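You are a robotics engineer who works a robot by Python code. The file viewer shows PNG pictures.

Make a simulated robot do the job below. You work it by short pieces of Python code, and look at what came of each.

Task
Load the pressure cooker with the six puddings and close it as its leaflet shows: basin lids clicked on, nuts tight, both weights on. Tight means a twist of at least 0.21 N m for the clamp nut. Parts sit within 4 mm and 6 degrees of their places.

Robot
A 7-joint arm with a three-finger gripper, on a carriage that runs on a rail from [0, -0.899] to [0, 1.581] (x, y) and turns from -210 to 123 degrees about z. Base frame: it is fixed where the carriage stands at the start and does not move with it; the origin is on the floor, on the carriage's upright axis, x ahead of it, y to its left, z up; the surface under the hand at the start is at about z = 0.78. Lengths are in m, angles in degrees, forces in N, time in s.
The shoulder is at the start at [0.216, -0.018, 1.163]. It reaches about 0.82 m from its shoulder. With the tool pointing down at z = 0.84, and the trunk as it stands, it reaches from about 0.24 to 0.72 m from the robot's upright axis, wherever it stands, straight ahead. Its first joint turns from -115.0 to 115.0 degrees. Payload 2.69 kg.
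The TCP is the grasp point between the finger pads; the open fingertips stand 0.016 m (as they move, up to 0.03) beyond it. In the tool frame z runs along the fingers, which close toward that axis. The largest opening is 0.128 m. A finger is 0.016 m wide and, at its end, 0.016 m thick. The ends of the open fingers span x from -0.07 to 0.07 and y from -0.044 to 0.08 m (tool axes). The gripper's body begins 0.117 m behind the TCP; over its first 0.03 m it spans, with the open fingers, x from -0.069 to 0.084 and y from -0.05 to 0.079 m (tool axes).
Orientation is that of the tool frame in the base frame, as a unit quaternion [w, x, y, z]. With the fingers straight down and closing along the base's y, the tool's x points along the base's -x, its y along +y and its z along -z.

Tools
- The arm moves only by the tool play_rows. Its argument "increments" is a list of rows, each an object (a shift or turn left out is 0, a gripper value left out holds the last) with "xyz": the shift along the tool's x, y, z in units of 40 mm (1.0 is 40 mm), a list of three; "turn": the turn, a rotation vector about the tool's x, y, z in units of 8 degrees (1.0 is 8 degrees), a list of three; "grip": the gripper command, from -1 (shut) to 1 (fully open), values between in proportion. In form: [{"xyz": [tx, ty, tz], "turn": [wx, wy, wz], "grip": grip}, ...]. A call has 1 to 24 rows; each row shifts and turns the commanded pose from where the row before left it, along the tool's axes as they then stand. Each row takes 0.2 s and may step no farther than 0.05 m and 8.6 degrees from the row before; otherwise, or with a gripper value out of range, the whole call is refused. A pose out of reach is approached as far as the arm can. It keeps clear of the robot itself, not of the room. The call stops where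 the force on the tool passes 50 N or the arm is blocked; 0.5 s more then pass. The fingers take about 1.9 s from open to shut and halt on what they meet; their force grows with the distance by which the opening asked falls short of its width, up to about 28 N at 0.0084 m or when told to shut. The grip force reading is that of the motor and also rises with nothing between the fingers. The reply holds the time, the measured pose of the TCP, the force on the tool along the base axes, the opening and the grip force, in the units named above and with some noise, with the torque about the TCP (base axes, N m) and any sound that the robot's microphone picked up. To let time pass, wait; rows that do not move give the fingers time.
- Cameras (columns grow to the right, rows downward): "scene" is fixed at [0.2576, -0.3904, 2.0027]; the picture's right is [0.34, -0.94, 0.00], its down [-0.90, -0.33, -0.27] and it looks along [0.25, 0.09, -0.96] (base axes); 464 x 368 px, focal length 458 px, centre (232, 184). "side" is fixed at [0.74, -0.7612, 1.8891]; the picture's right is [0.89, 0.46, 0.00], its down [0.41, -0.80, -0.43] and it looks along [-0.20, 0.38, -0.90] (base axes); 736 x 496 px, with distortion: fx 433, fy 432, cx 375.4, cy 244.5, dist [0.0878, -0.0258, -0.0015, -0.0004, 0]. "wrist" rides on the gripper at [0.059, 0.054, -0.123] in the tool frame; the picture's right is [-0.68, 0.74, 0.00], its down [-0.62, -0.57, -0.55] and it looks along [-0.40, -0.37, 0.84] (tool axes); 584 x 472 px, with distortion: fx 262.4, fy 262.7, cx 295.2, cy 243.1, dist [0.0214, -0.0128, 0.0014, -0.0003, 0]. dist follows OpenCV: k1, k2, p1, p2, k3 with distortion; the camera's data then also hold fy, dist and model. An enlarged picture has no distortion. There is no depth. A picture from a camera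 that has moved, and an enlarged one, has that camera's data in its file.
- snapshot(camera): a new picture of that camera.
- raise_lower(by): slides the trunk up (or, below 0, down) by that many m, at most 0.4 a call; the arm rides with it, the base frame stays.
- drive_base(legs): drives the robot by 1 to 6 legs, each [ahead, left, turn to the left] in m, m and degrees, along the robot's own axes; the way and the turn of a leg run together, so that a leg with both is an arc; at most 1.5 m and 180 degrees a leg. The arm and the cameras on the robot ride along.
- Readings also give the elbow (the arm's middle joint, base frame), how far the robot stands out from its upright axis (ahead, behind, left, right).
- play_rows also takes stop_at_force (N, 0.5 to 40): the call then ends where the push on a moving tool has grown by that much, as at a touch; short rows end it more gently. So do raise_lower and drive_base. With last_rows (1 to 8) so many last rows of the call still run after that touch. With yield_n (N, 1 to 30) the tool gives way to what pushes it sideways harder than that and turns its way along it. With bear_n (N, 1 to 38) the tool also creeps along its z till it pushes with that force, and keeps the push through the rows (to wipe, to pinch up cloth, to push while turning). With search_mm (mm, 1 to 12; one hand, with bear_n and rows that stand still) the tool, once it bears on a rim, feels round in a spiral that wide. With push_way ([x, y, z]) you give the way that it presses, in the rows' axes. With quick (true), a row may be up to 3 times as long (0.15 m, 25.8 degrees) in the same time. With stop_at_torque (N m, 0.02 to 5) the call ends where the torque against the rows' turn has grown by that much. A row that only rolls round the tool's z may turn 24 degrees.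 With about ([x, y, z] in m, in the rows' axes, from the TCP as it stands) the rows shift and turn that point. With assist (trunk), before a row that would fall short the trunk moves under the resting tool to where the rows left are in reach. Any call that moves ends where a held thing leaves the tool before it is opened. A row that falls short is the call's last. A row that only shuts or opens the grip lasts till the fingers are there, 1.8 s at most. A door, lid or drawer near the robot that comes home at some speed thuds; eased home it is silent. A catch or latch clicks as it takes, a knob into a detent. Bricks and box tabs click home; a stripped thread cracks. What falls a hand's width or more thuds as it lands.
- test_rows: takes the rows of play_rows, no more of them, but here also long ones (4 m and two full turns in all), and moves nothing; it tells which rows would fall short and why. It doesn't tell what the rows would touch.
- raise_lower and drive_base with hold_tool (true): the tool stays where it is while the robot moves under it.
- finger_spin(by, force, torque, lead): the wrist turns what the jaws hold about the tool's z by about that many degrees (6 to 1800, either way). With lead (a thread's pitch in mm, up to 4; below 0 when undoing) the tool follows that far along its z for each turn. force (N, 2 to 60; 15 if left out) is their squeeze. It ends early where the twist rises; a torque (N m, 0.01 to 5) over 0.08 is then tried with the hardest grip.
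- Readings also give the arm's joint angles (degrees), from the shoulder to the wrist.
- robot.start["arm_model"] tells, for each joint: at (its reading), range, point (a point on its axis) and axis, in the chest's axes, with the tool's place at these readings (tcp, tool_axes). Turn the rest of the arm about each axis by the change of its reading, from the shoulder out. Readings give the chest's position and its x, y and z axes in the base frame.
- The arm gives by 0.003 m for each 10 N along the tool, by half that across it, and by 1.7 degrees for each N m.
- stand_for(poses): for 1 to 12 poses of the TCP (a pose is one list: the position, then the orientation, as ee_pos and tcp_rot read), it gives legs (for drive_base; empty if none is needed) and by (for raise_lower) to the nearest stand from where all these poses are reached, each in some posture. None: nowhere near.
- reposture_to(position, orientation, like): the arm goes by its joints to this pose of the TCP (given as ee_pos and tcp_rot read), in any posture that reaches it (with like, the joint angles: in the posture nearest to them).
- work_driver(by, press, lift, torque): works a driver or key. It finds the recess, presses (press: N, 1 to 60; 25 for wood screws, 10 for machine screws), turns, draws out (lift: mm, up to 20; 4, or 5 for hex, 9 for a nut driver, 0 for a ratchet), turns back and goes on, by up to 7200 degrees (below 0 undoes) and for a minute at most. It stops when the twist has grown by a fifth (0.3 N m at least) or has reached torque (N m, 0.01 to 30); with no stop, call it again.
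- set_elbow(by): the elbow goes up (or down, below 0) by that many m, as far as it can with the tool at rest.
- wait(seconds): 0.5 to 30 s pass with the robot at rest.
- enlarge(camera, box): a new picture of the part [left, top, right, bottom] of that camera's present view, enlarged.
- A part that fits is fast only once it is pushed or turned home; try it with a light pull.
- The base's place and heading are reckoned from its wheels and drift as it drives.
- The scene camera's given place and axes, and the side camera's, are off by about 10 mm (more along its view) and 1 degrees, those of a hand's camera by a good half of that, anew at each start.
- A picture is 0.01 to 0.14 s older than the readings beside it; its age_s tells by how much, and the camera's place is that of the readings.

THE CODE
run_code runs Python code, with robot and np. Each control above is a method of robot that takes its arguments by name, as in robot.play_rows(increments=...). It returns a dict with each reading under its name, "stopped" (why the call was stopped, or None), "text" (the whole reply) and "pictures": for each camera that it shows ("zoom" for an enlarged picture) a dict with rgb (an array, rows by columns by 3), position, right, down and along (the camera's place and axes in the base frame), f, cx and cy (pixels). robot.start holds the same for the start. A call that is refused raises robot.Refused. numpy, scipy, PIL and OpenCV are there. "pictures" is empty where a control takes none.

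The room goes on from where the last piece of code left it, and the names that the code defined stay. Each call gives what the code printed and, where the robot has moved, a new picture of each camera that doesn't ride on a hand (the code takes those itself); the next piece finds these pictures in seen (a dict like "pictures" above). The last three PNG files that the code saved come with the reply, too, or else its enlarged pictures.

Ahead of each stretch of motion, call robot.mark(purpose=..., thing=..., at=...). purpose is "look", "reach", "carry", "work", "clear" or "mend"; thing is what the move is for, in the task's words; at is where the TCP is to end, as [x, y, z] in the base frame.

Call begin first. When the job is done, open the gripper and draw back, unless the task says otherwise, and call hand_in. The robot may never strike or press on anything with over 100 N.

Request:
begin()

```text
The code runs in /workdir/runs/start0.
t: 0.0
ee_pos: [0.5882, 0.0633, 1.1207]
tcp_rot: [0.0, 0.0, 1.0, 0.0]
ft_force: [-0.3, 0.2, 0.4]
ft_torque: [0.04, 0.01, 0.01]
grip_width: 0.1278
gripper_force: 0.0
joint angles: [6.7, -19.2, 23.7, 82.4, -25.7, 87.9, -13.3]
elbow: [0.3596, 0.0124, 1.4304]
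trunk travel left (down, up): [-0.8, 0.19]
robot x, y, heading: [0.002, 0.0004, -0.2]
stands out: [0.669, 0.219, 1.791, 1.109]
chest position: [-0.0011, -0.0002, 1.1822]
chest axes: [[1.0, 0.0, 0.0], [0.0, 1.0, 0.0], [0.0, 0.0, 1.0]]
at 0 s; pictures: scene, side
```

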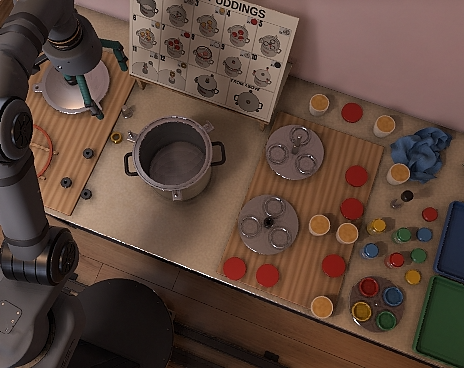

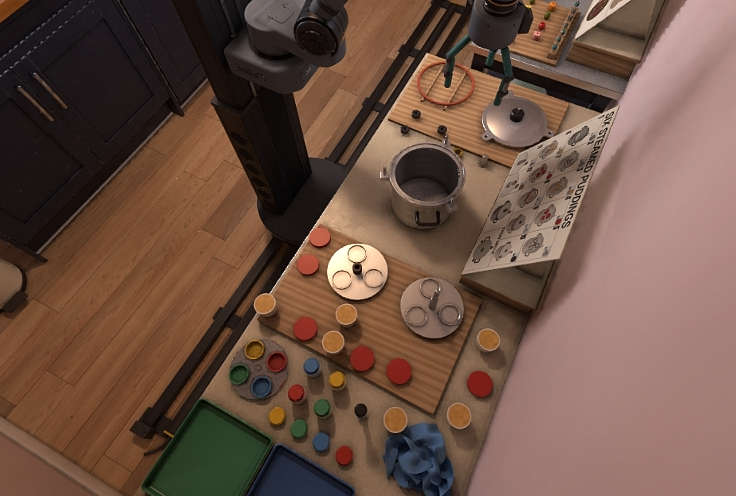

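```python
import numpy as np, cv2, json
from PIL import Image
print({k:(v if k!='pictures' else list(v.keys())) for k,v in robot.start.items()})
def save(p,name):
    Image.fromarray(p['rgb']).save(name)
r=robot.enlarge(camera='scene',box=[120,0,310,130])
p=r['pictures']['zoom']; print(p['rgb'].shape,{k:v for k,v in p.items() if k!='rgb'})
save(p,'z1.png')
r=robot.enlarge(camera='side',box=[450,95,630,285])
save(r['pictures']['zoom'],'z2.png')
r=robot.snapshot(camera='wrist')
save(r['pictures']['wrist'],'z3.png')
print(r['text'])
```

```text
{'stopped': None, 'text': 't: 0.0\nee_pos: [0.5882, 0.0633, 1.1207]\ntcp_rot: [0.0, 0.0, 1.0, 0.0]\nft_force: [-0.3, 0.2, 0.4]\nft_torque: [0.04, 0.01, 0.01]\ngrip_width: 0.1278\ngripper_force: 0.0\njoint angles: [6.7, -19.2, 23.7, 82.4, -25.7, 87.9, -13.3]\nelbow: [0.3596, 0.0124, 1.4304]\ntrunk travel left (down, up): [-0.8, 0.19]\nrobot x, y, heading: [0.002, 0.0004, -0.2]\nstands out: [0.669, 0.219, 1.791, 1.109]\nchest position: [-0.0011, -0.0002, 1.1822]\nchest axes: [[1.0, 0.0, 0.0], [0.0, 1.0, 0.0], [0.0, 0.0, 1.0]]', 't': 0.0, 'ee_pos': [0.5882, 0.0633, 1.1207], 'tcp_rot': [0.0, 0.0, 1.0, 0.0], 'ft_force': [-0.3, 0.2, 0.4], 'ft_torque': [0.04, 0.01, 0.01], 'grip_width': 0.1278, 'gripper_force': 0.0, 'joint angles': [6.7, -19.2, 23.7, 82.4, -25.7, 87.9, -13.3], 'elbow': [0.3596, 0.0124, 1.4304], 'trunk travel left (down, up)': [-0.8, 0.19], 'robot x, y, heading': [0.002, 0.0004, -0.2], 'stands out': [0.669, 0.219, 1.791, 1.109], 'chest position': [-0.0011, -0.0002, 1.1822], 'chest axes': [[1.0, 0.0, 0.0], [0.0, 1.0, 0.0], [0.0, 0.0, 1.0]], 'pictures': ['scene', 'wrist', 'side'], 'arm_model': {'at': [6.68, -19.16, 23.74, 82.41, -25.73, 87.86, -13.26], 'range': [[-112.0, 112.0], [-135.0, 135.0], [-18.0, 155.0], [2.0, 147.0], [-164.0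, 164.0], [-164.0, 164.0], [-172.0, 172.0]], 'point': [[0.06, 0.0, -0.1], [0.2159, -0.0183, -0.02], [0.2159, -0.0183, 0.0], [0.3602, 0.0137, 0.2488], [0.4397, 0.0313, 0.2618], [0.5883, 0.0641, 0.2177], [0.5884, 0.0641, 0.1477]], 'axis': [[0.0, 0.0, -1.0], [0.0, 0.0, -1.0], [-0.2161, 0.9764, 0.0], [-0.2161, 0.9764, 0.0], [0.9379, 0.2075, -0.2781], [0.1985, 0.8429, -0.5002], [0.0, 0.0, -1.0]], 'slides': [False, False, False, False, False, False, False], 'tcp': [0.5884, 0.0642, -0.0623], 'tool_axes': [[-1.0, -0.0001, 0.0], [-0.0001, 1.0, 0.0], [0.0, 0.0, -1.0]]}}
(368, 464, 3) {'position': array([ 0.2576, -0.3904,  2.0027]), 'right': array([ 0.3449, -0.9386,  0.    ]), 'down': array([-0.9045, -0.3323, -0.2674]), 'along': array([ 0.251 ,  0.0922, -0.9636]), 'f': 1118.0, 'cx': 273.5, 'cy': 449.3, 'age_s': 0.036}
taken
at 0 s; pictures: z1.png, z2.png, z3.png
```

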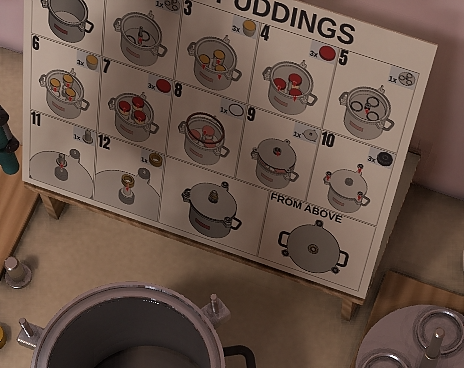

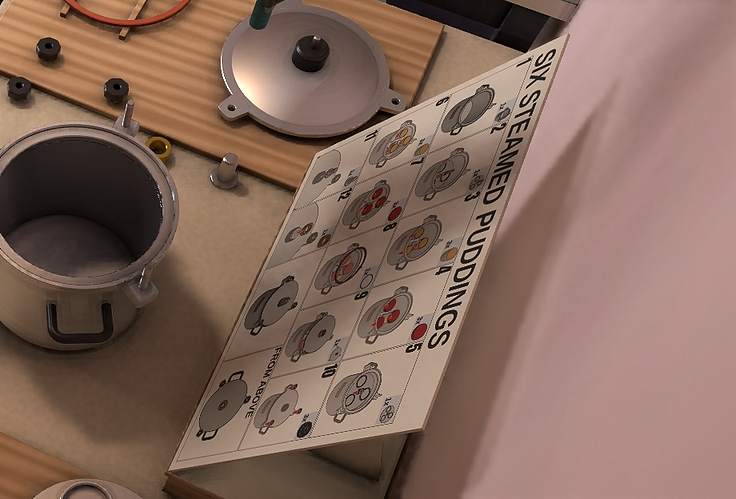

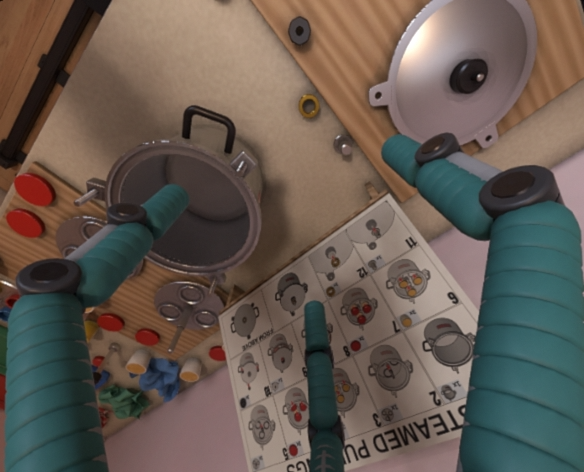

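```python
def zoom(cam,box,name=None,rot=0,scale=1):
    r=robot.enlarge(camera=cam,box=[int(b) for b in box])
    p=r['pictures']['zoom']
    if name:
        im=Image.fromarray(p['rgb'])
        if scale!=1: im=im.resize((int(im.width*scale),int(im.height*scale)),Image.LANCZOS)
        if rot: im=im.rotate(rot,expand=True,resample=Image.BICUBIC)
        im.save(name)
    return p
p=zoom('scene',[128,0,208,64],'z1.png',scale=2)
p=zoom('scene',[195,0,290,75],'z2.png',scale=2)
p=zoom('scene',[128,35,208,99],'z3.png',scale=2)
```

```text
at 0 s; pictures: z1.png, z2.png, z3.png
```

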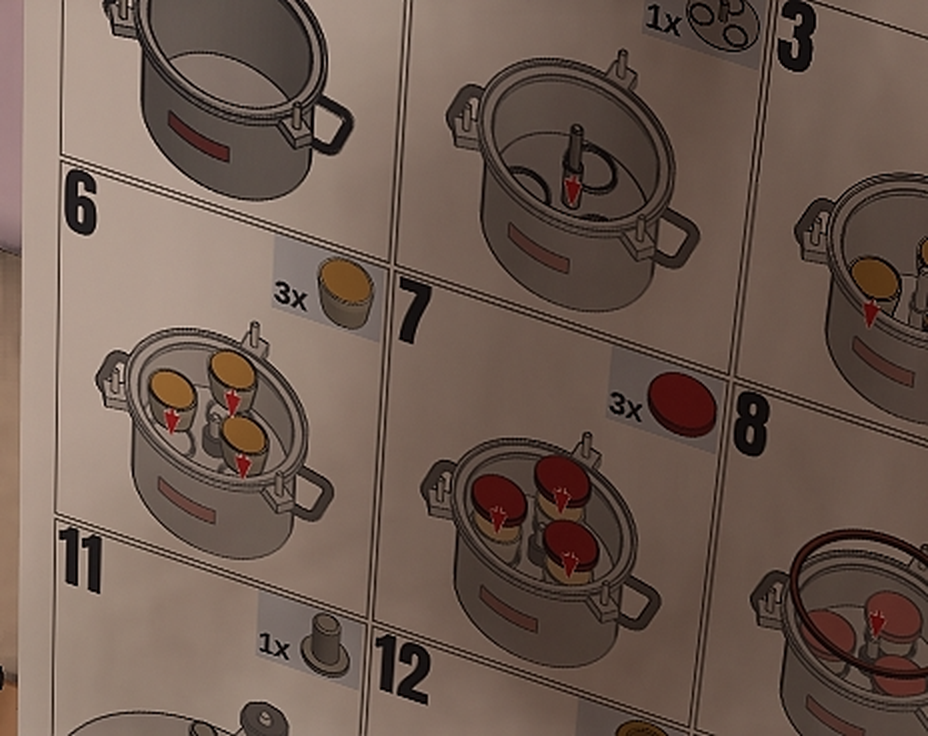

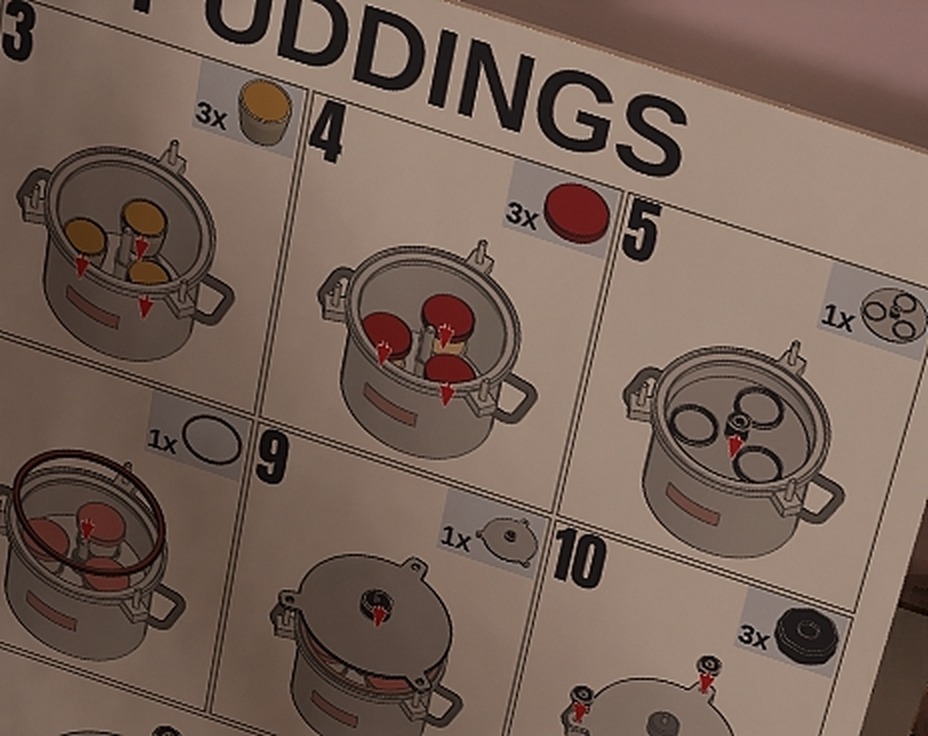

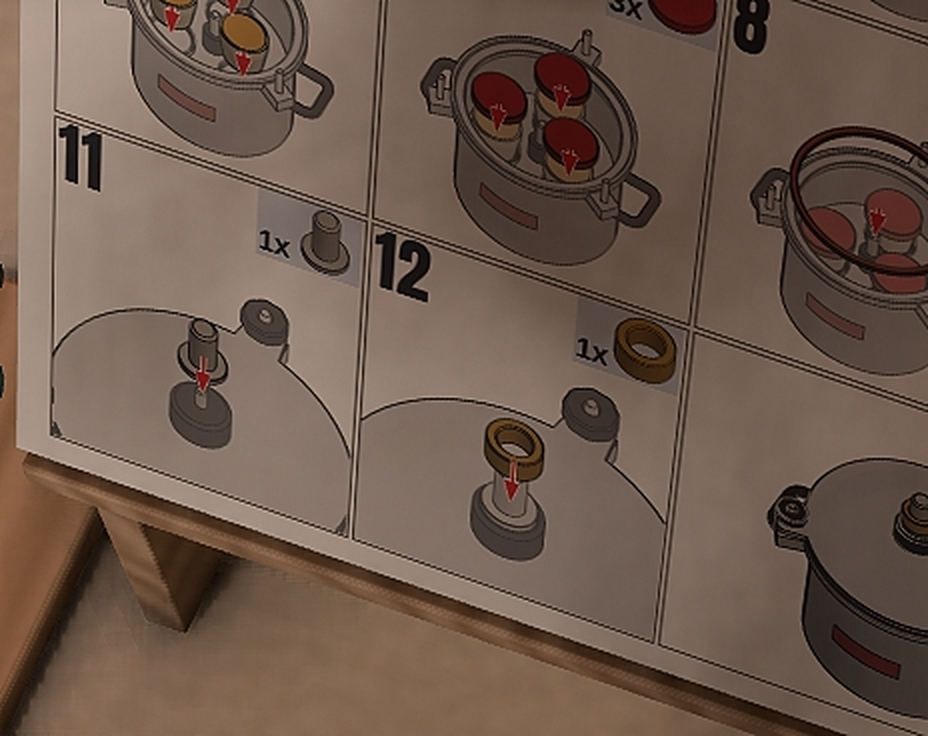

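```python
p=zoom('scene',[195,50,290,125],'z1.png',scale=2)
p=zoom('wrist',[330,270,490,430],'z2.png',rot=200,scale=1.5)
p=zoom('side',[510,110,620,210],'z3.png',rot=90,scale=1.5)
```

```text
at 0 s; pictures: z1.png, z2.png, z3.png
```

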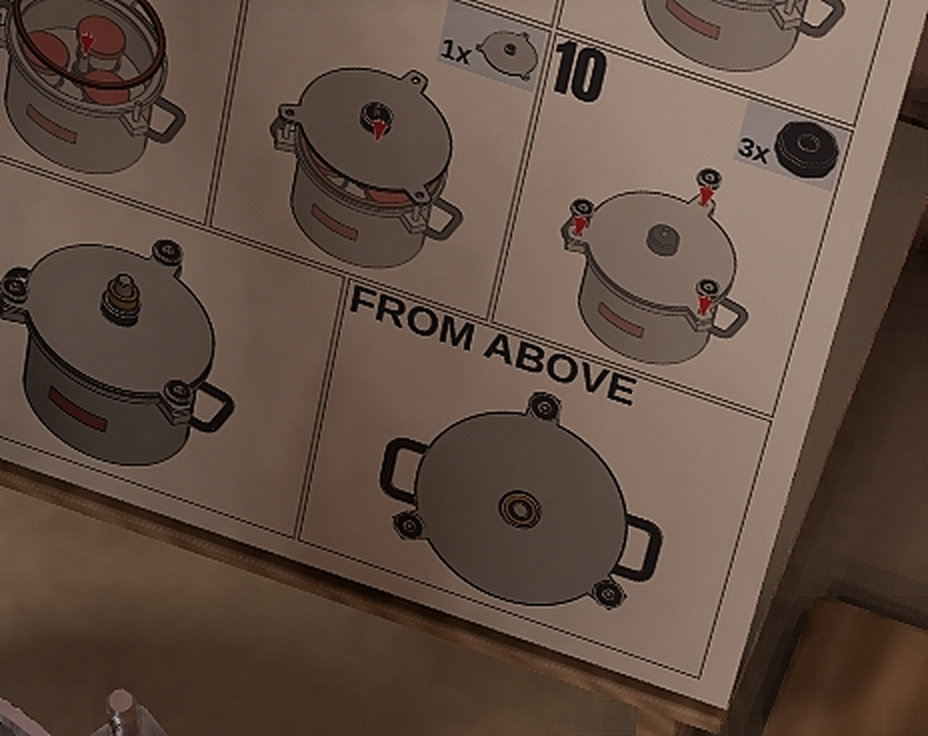

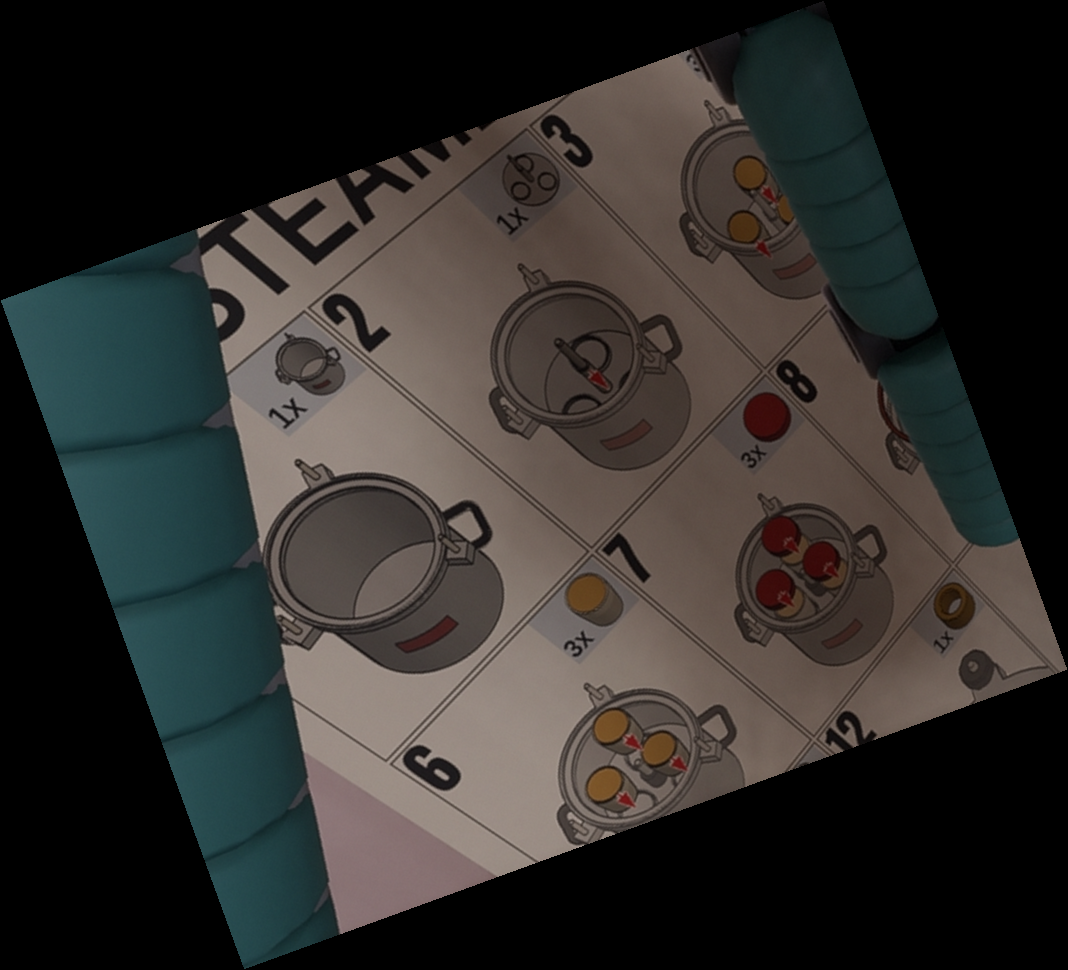

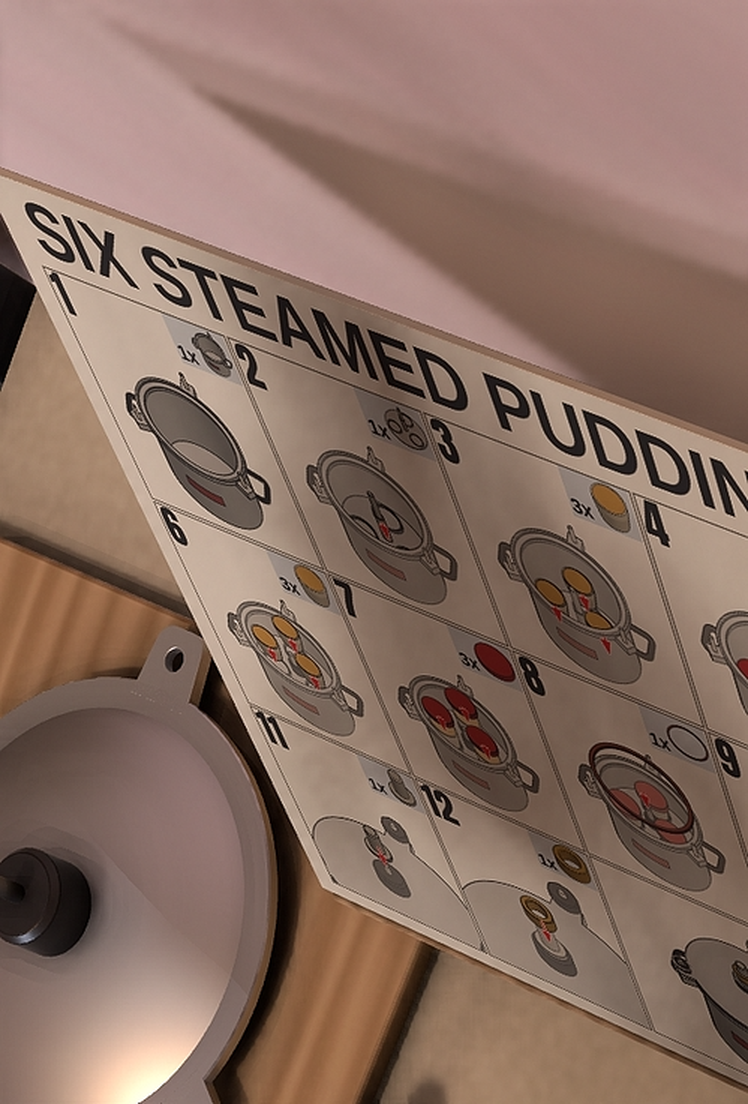

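```python
p=zoom('scene',[115,105,235,205],'z1.png',scale=2)
p=zoom('scene',[255,115,335,185],'z2.png',scale=2)
p=zoom('scene',[230,187,310,260],'z3.png',scale=2)
```

```text
at 0 s; pictures: z1.png, z2.png, z3.png
```

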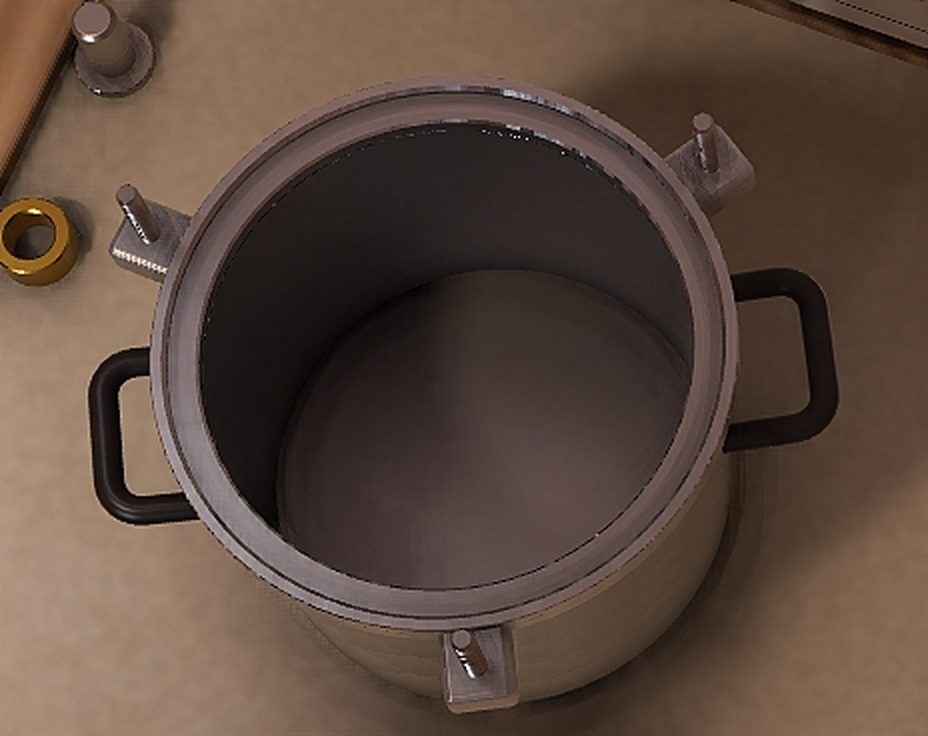

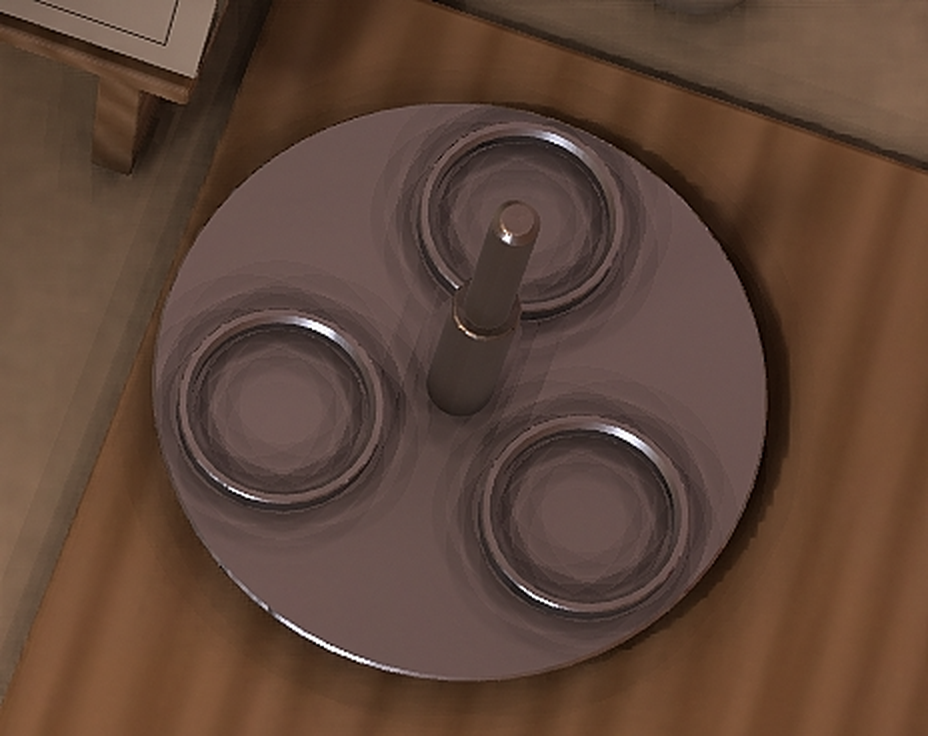

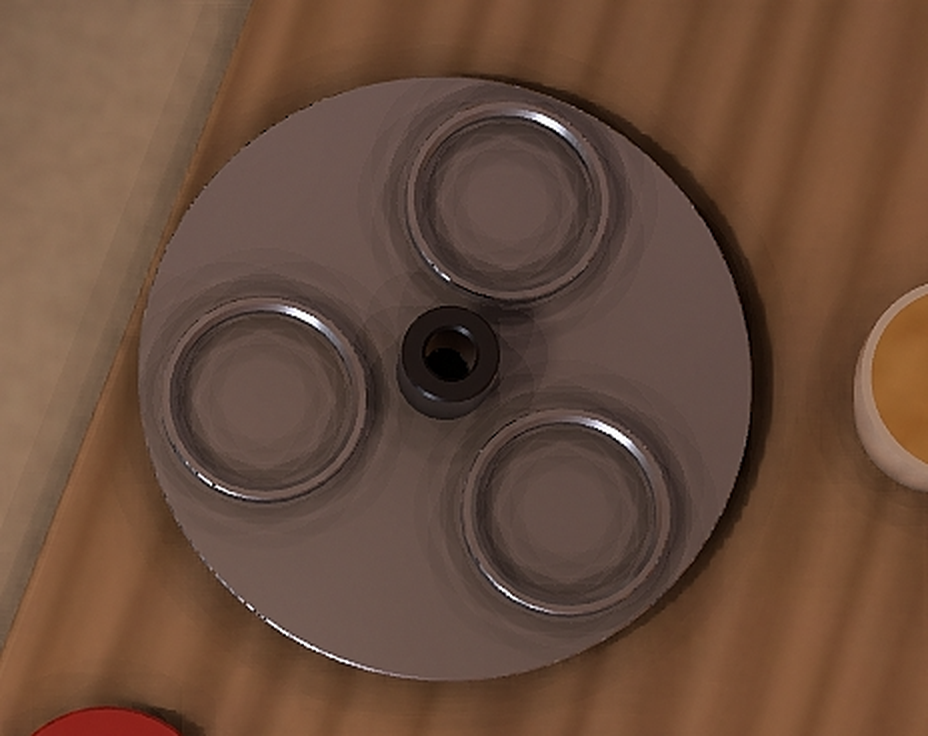

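```python
p=zoom('side',[370,130,490,235],'z1.png',scale=1.5)
p=zoom('side',[320,235,475,345],'z2.png',scale=1.5)
p=zoom('side',[390,45,570,175],'z3.png',scale=1.5)
```

```text
at 0 s; pictures: z1.png, z2.png, z3.png
```

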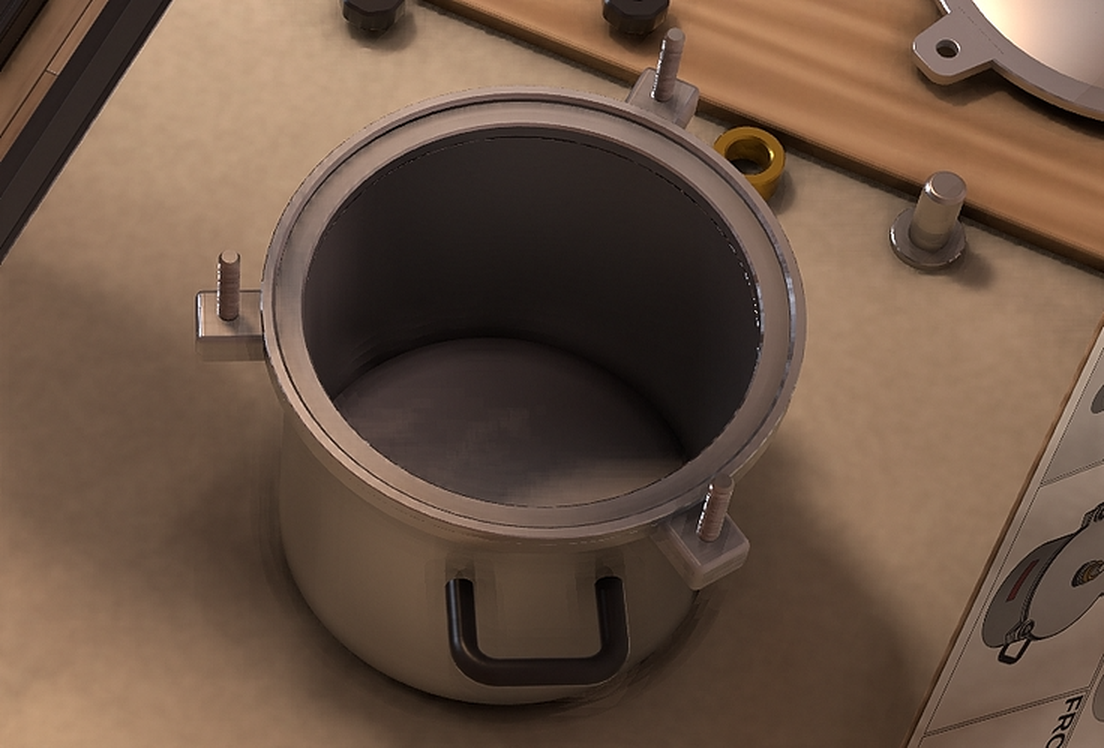

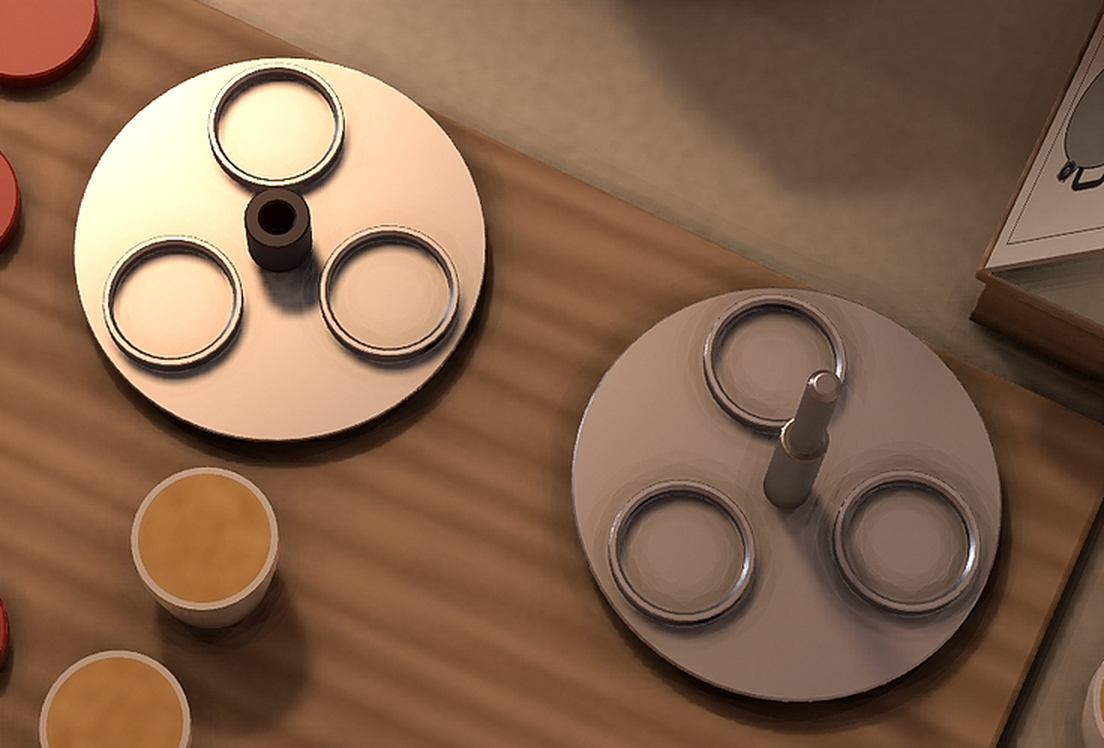

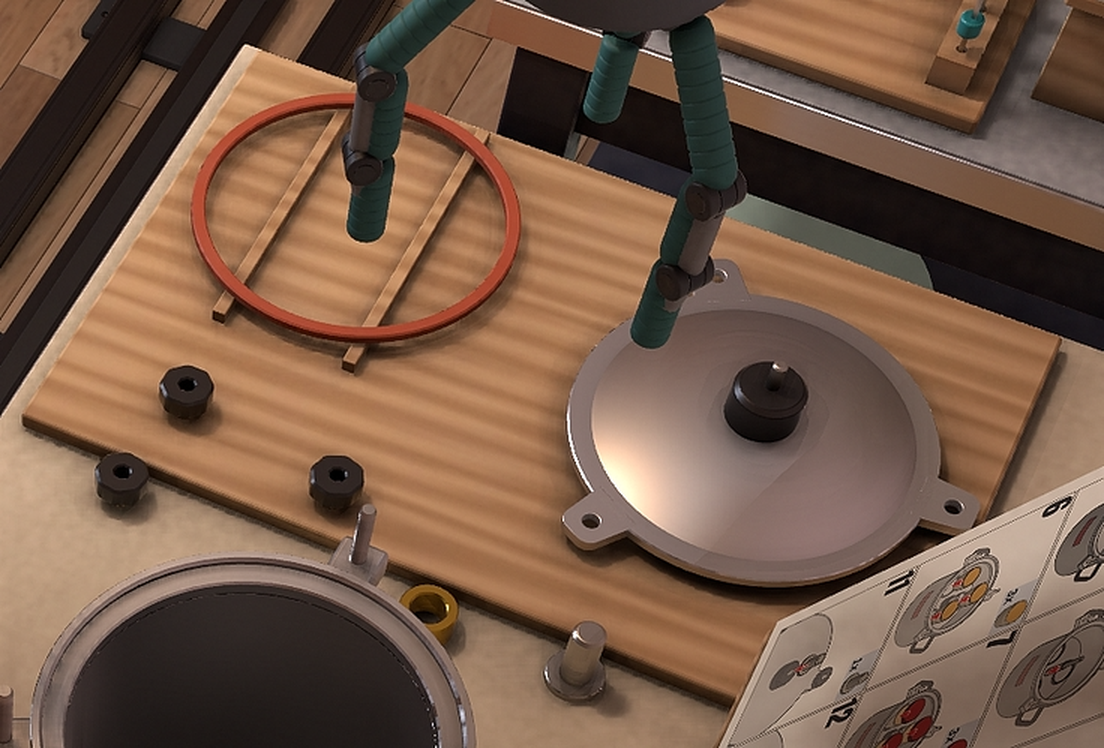

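```python
p=zoom('scene',[295,80,435,200],'z1.png',scale=2)
p=zoom('scene',[215,185,385,325],'z2.png',scale=2)
p=zoom('side',[245,220,515,450],'z3.png',scale=1.5)
```

```text
at 0 s; pictures: z1.png, z2.png, z3.png
```

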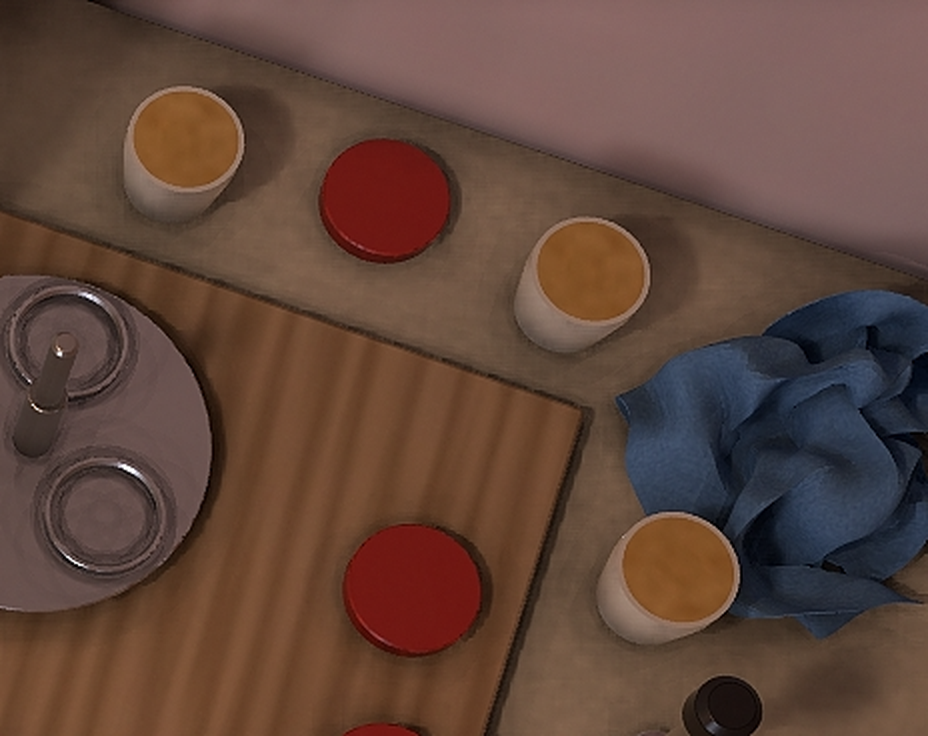

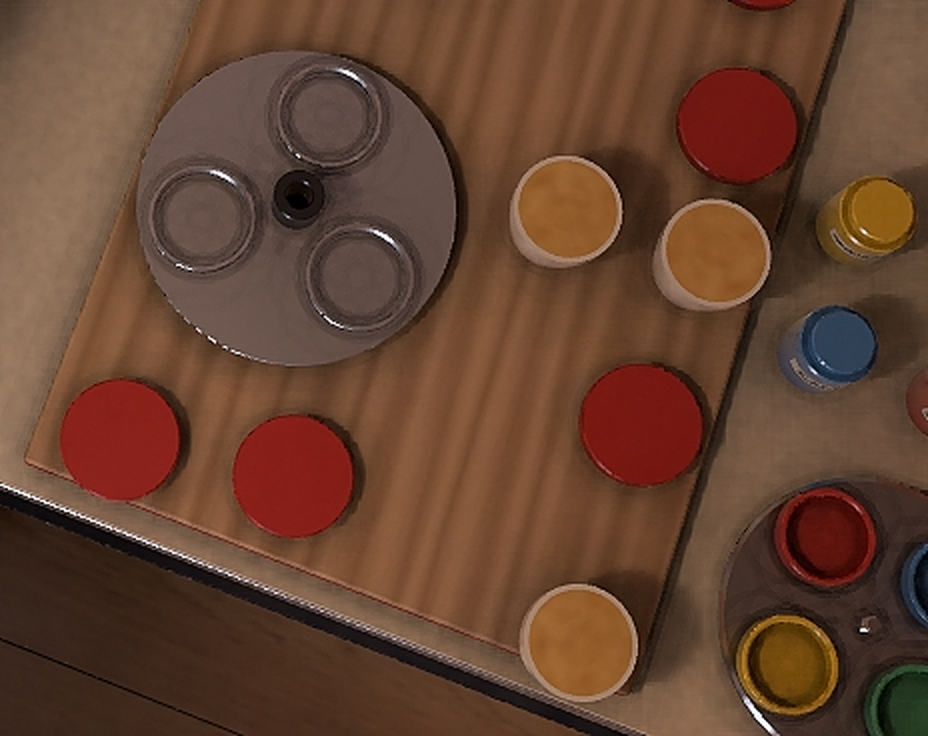

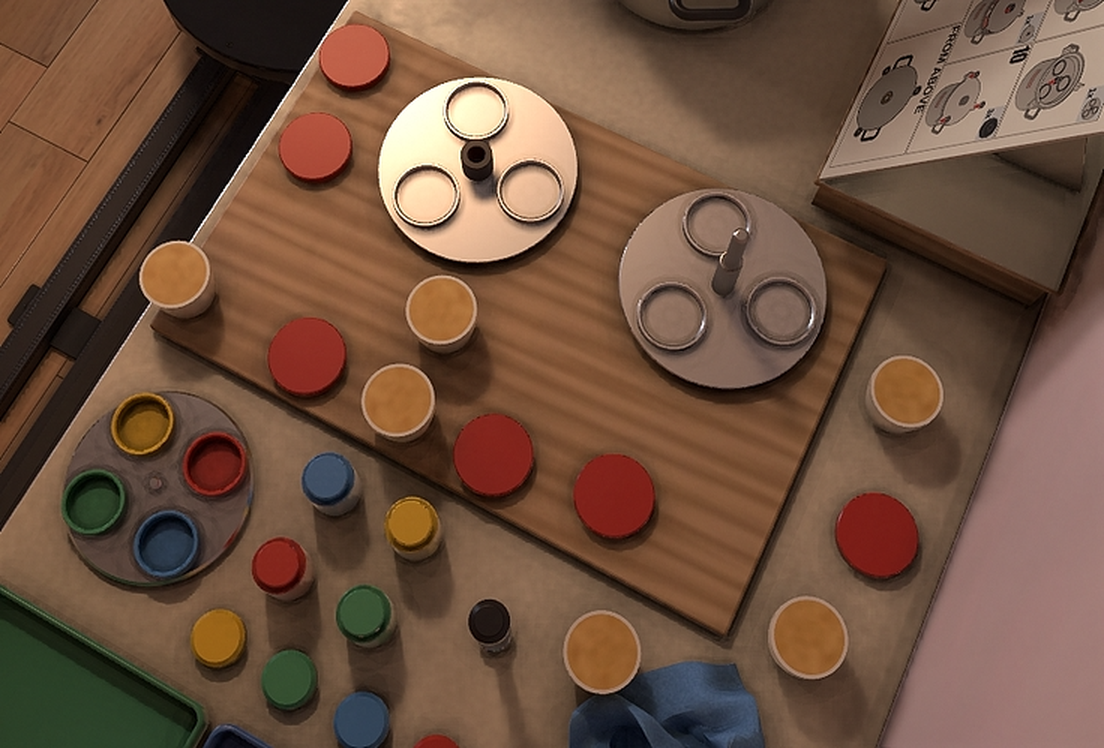

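```python
from scipy.spatial.transform import Rotation as Rot
from scipy.optimize import least_squares
def ray(p,u,v,s=1):
    u=(u+0.5)/s-0.5; v=(v+0.5)/s-0.5
    if 'dist' in p and p.get('dist') is not None and np.any(p['dist']):
        K=np.array([[p['f'],0,p['cx']],[0,p.get('fy',p['f']),p['cy']],[0,0,1]])
        x,y=cv2.undistortPoints(np.array([[[u,v]]],float),K,np.array(p['dist'],float))[0,0]
    else:
        x=(u-p['cx'])/p['f']; y=(v-p['cy'])/p.get('fy',p['f'])
    d=p['along']+x*p['right']+y*p['down']
    return np.array(p['position']),d/np.linalg.norm(d)
def tri(rays):
    A=np.zeros((3,3));b=np.zeros(3)
    for o,d in rays:
        M=np.eye(3)-np.outer(d,d);A+=M;b+=M@o
    X=np.linalg.solve(A,b)
    return X,[np.linalg.norm(np.cross(X-o,d)) for o,d in rays]
def onz(r,z):
    o,d=r; return o+d*(z-o[2])/d[2]
Z={}
Z['s_pot']=zoom('scene',[115,105,235,205]);Z['s_r1']=zoom('scene',[255,115,335,185]);Z['s_r2']=zoom('scene',[230,187,310,260])
Z['d_pot']=zoom('side',[370,130,490,235]);Z['d_r']=zoom('side',[320,235,475,345]);Z['d_lid']=zoom('side',[390,45,570,175])
Z['s_b1']=zoom('scene',[295,80,435,200]);Z['s_b2']=zoom('scene',[215,185,385,325]);Z['d_b']=zoom('side',[245,220,515,450])
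S=lambda k,u,v: ray(Z[k],u,v,2 if k[0]=='s' else 1.5)
pts={'studA':[S('s_pot',126,193),S('d_pot',673,35)],'studB':[S('s_pot',703,121),S('d_pot',722,482)],'studC':[S('s_pot',461,638),S('d_pot',229,257)],
'wt':[S('s_pot',92,20),S('d_pot',945,186)],'ring':[S('s_pot',30,232),S('d_pot',748,152)],
'post':[S('s_r1',516,218),S('d_r',823,383)],'hub':[S('s_r2',451,350),S('d_r',277,215)],
'r1a':[S('s_r1',280,405),S('d_r',773,360)],'r1b':[S('s_r1',583,513),S('d_r',681,550)],'r1c':[S('s_r1',520,218),S('d_r',906,541)],
'r2a':[S('s_r2',265,397),S('d_r',277,124)],'r2b':[S('s_r2',567,511),S('d_r',174,300)],'r2c':[S('s_r2',507,200),S('d_r',389,291)],
'b1':[S('s_b1',185,139),S('d_b',906,390)],'b2':[S('s_b1',592,270),S('d_b',808,637)],'b3':[S('s_b1',679,567),S('d_b',602,651)],
'b4':[S('s_b2',568,207),S('d_b',441,309)],'b5':[S('s_b2',716,251),S('d_b',398,400)],'b6':[S('s_b2',579,642),S('d_b',175,273)],
'l1':[S('s_b1',386,195),S('d_b',877,533)],'l2':[S('s_b1',414,585),S('d_b',614,494)],'l3':[S('s_b2',739,122),S('d_b',493,453)],
'l4':[S('s_b2',643,423),S('d_b',306,354)],'l5':[S('s_b2',294,476),S('d_b',315,145)],'l6':[S('s_b2',120,439),S('d_b',354,54)],
'bc1':[S('s_b1',582,408),S('d_b',725,636)],'bc2':[S('s_b2',24,461),S('d_b',353,13)],
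}
for k,v in pts.items():
    X,e=tri(v);print(k,X.round(4),np.round(e,4))
p=zoom('scene',[0,40,140,220],'z1.png',scale=2);Z['s_lid']=p
p=zoom('wrist',[60,70,300,300],'z2.png',scale=1.5);Z['w_pot']=p
p=zoom('wrist',[270,0,550,200],'z3.png',scale=1.5);Z['w_lid']=p
print({k:v for k,v in robot.start['pictures']['wrist'].items() if k!='rgb'})
```

```text
studA [ 0.5634 -0.0144  0.9807] [0.002 0.002]
studB [ 0.6534 -0.1806  0.977 ] [0.0022 0.0022]
studC [ 0.4623 -0.1731  0.9765] [0.0007 0.0007]
wt [0.666  0.0783 0.8411] [0.0039 0.0039]
ring [0.5848 0.0722 0.8225] [0.0033 0.0033]
post [ 0.7142 -0.4025  0.9321] [0.0021 0.0021]
hub [ 0.499  -0.4016  0.8415] [0.0013 0.0013]
r1a [ 0.6905 -0.3621  0.823 ] [0.0026 0.0026]
r1b [ 0.6905 -0.4448  0.8202] [0.0026 0.0026]
r1c [ 0.763  -0.404   0.8205] [0.0034 0.0034]
r2a [ 0.4754 -0.3602  0.8202] [0.0017 0.0017]
r2b [ 0.4747 -0.4432  0.8176] [0.0017 0.0017]
r2c [ 0.547  -0.4022  0.8186] [0.0018 0.0018]
b1 [ 0.8681 -0.4232  0.8379] [0.0039 0.0039]
b2 [ 0.8703 -0.6135  0.8358] [0.0034 0.0034]
b3 [ 0.7486 -0.6861  0.834 ] [0.0027 0.0027]
b4 [ 0.5365 -0.5264  0.8462] [0.001 0.001]
b5 [ 0.5412 -0.6005  0.8439] [0.0011 0.0011]
b6 [ 0.3424 -0.5932  0.8426] [0.0001 0.0001]
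l1 [ 0.8915 -0.5202  0.8027] [0.004 0.004]
l2 [ 0.7094 -0.5839  0.8116] [0.0026 0.0026]
l3 [ 0.6169 -0.5981  0.8119] [0.0019 0.0019]
l4 [ 0.455  -0.5969  0.8112] [0.0009 0.0009]
l5 [ 0.3717 -0.445   0.8119] [0.0007 0.0007]
l6 [ 0.359  -0.3596  0.8145] [0.0006 0.0006]
bc1 [ 0.8224 -0.6344  0.7981] [0.003 0.003]
bc2 [ 0.3333 -0.3192  0.7991] [0.0004 0.0004]
{'position': array([0.5291, 0.1191, 1.2442]), 'right': array([ 0.6766,  0.7363, -0.0011]), 'down': array([ 0.616 , -0.5651,  0.5488]), 'along': array([ 0.4036, -0.3719, -0.836 ]), 'f': 262.4, 'cx': 295.2, 'cy': 243.1, 'fy': 262.7, 'dist': array([ 0.0214, -0.0128,  0.0014, -0.0003,  0.    ]), 'model': 'radial', 'age_s': 0.049}
at 0 s; pictures: z1.png, z2.png, z3.png
```

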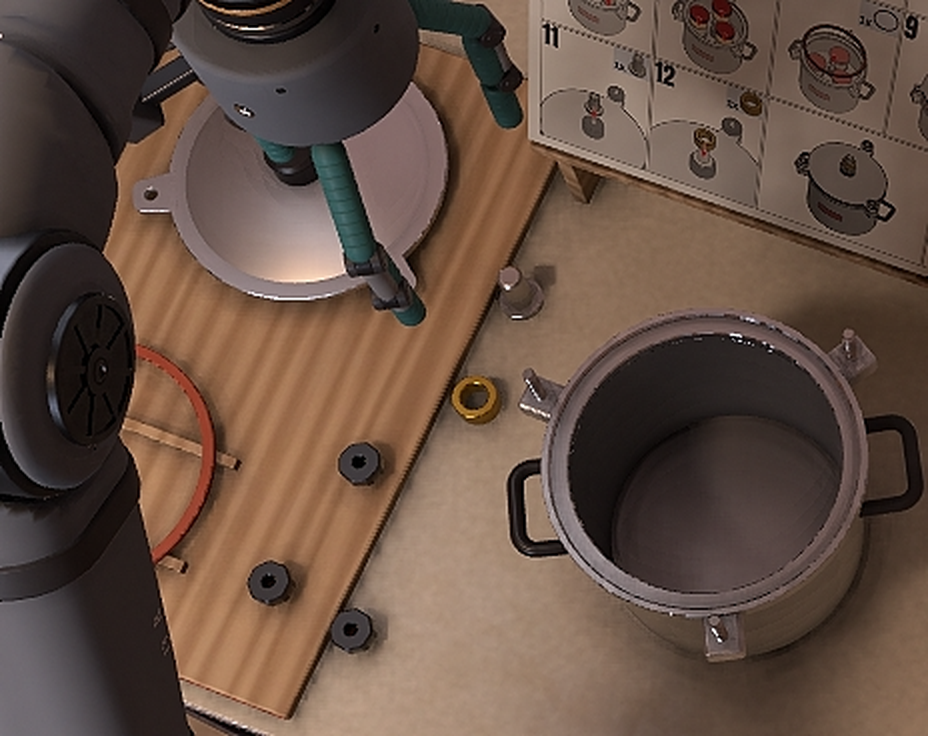

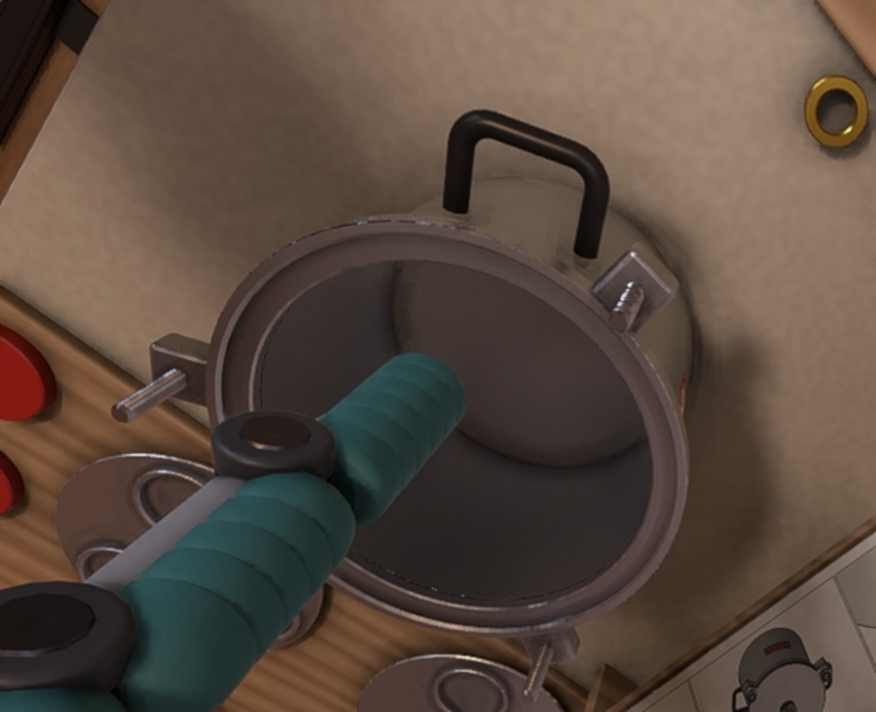

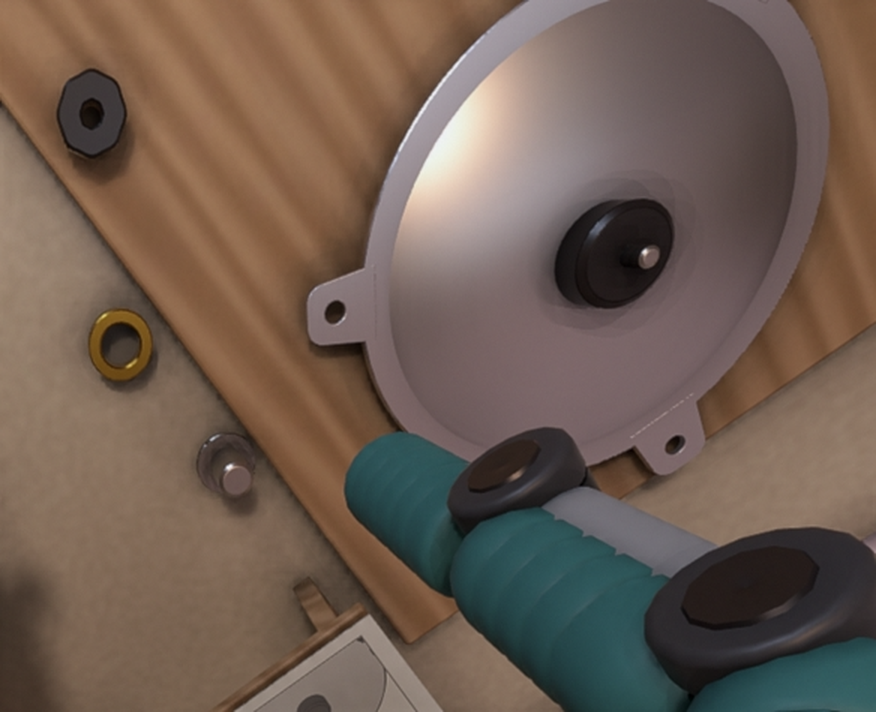

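```python
Z['d_g']=zoom('side',[430,0,550,115],'z1.png',scale=1.5)
Z['s_g']=zoom('scene',[30,10,140,125],'z2.png',scale=2)
down=[0,0,1,0]
for P in ([0.714,-0.40,0.90],[0.75,-0.686,0.82],[0.87,-0.42,0.82],[0.56,-0.12,0.83],[0.342,-0.593,0.83],[0.72,0.25,0.85]):
    r=robot.stand_for(poses=[P+down]); print(P,r['text'])
for t in (10,15,20,25,30,35,40):
    R=Rot.from_euler('y',-t,degrees=True)*Rot.from_quat([0,1,0,0])
    q=R.as_quat(); q=[q[3],*q[:3]]
    print(t,R.apply([0,0,1]).round(2),robot.stand_for(poses=[[0.87,-0.42,0.82]+q])['text'],'|',robot.stand_for(poses=[[0.89,-0.52,0.79]+q])['text'])
```

```text
[0.714, -0.4, 0.9] legs: [[-0.0001, -0.3002, 0.0]]
by: 0.0
[0.75, -0.686, 0.82] legs: None
by: None
[0.87, -0.42, 0.82] legs: None
by: None
[0.56, -0.12, 0.83] legs: []
by: 0.0
[0.342, -0.593, 0.83] legs: [[-0.0001, -0.2252, 0.0]]
by: 0.0
[0.72, 0.25, 0.85] legs: [[0.0001, 0.2248, 0.0]]
by: 0.0
10 [ 0.17  0.   -0.98] legs: None
by: None | legs: None
by: None
15 [ 0.26  0.   -0.97] legs: None
by: None | legs: None
by: None
20 [ 0.34  0.   -0.94] legs: None
by: None | legs: None
by: None
25 [ 0.42  0.   -0.91] legs: None
by: None | legs: None
by: None
30 [ 0.5   0.   -0.87] legs: [[-0.0001, -0.3752, 0.0]]
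by: -0.1 | legs: None
by: None
35 [ 0.57  0.   -0.82] legs: [[-0.0001, -0.3752, 0.0]]
by: -0.1 | legs: [[-0.0001, -0.5252, 0.0]]
by: -0.1
40 [ 0.64  0.   -0.77] legs: [[-0.0001, -0.3752, 0.0]]
by: -0.1 | legs: [[-0.0001, -0.4502, 0.0]]
by: -0.1
at 0 s; pictures: scene, side, z1.png, z2.png
```

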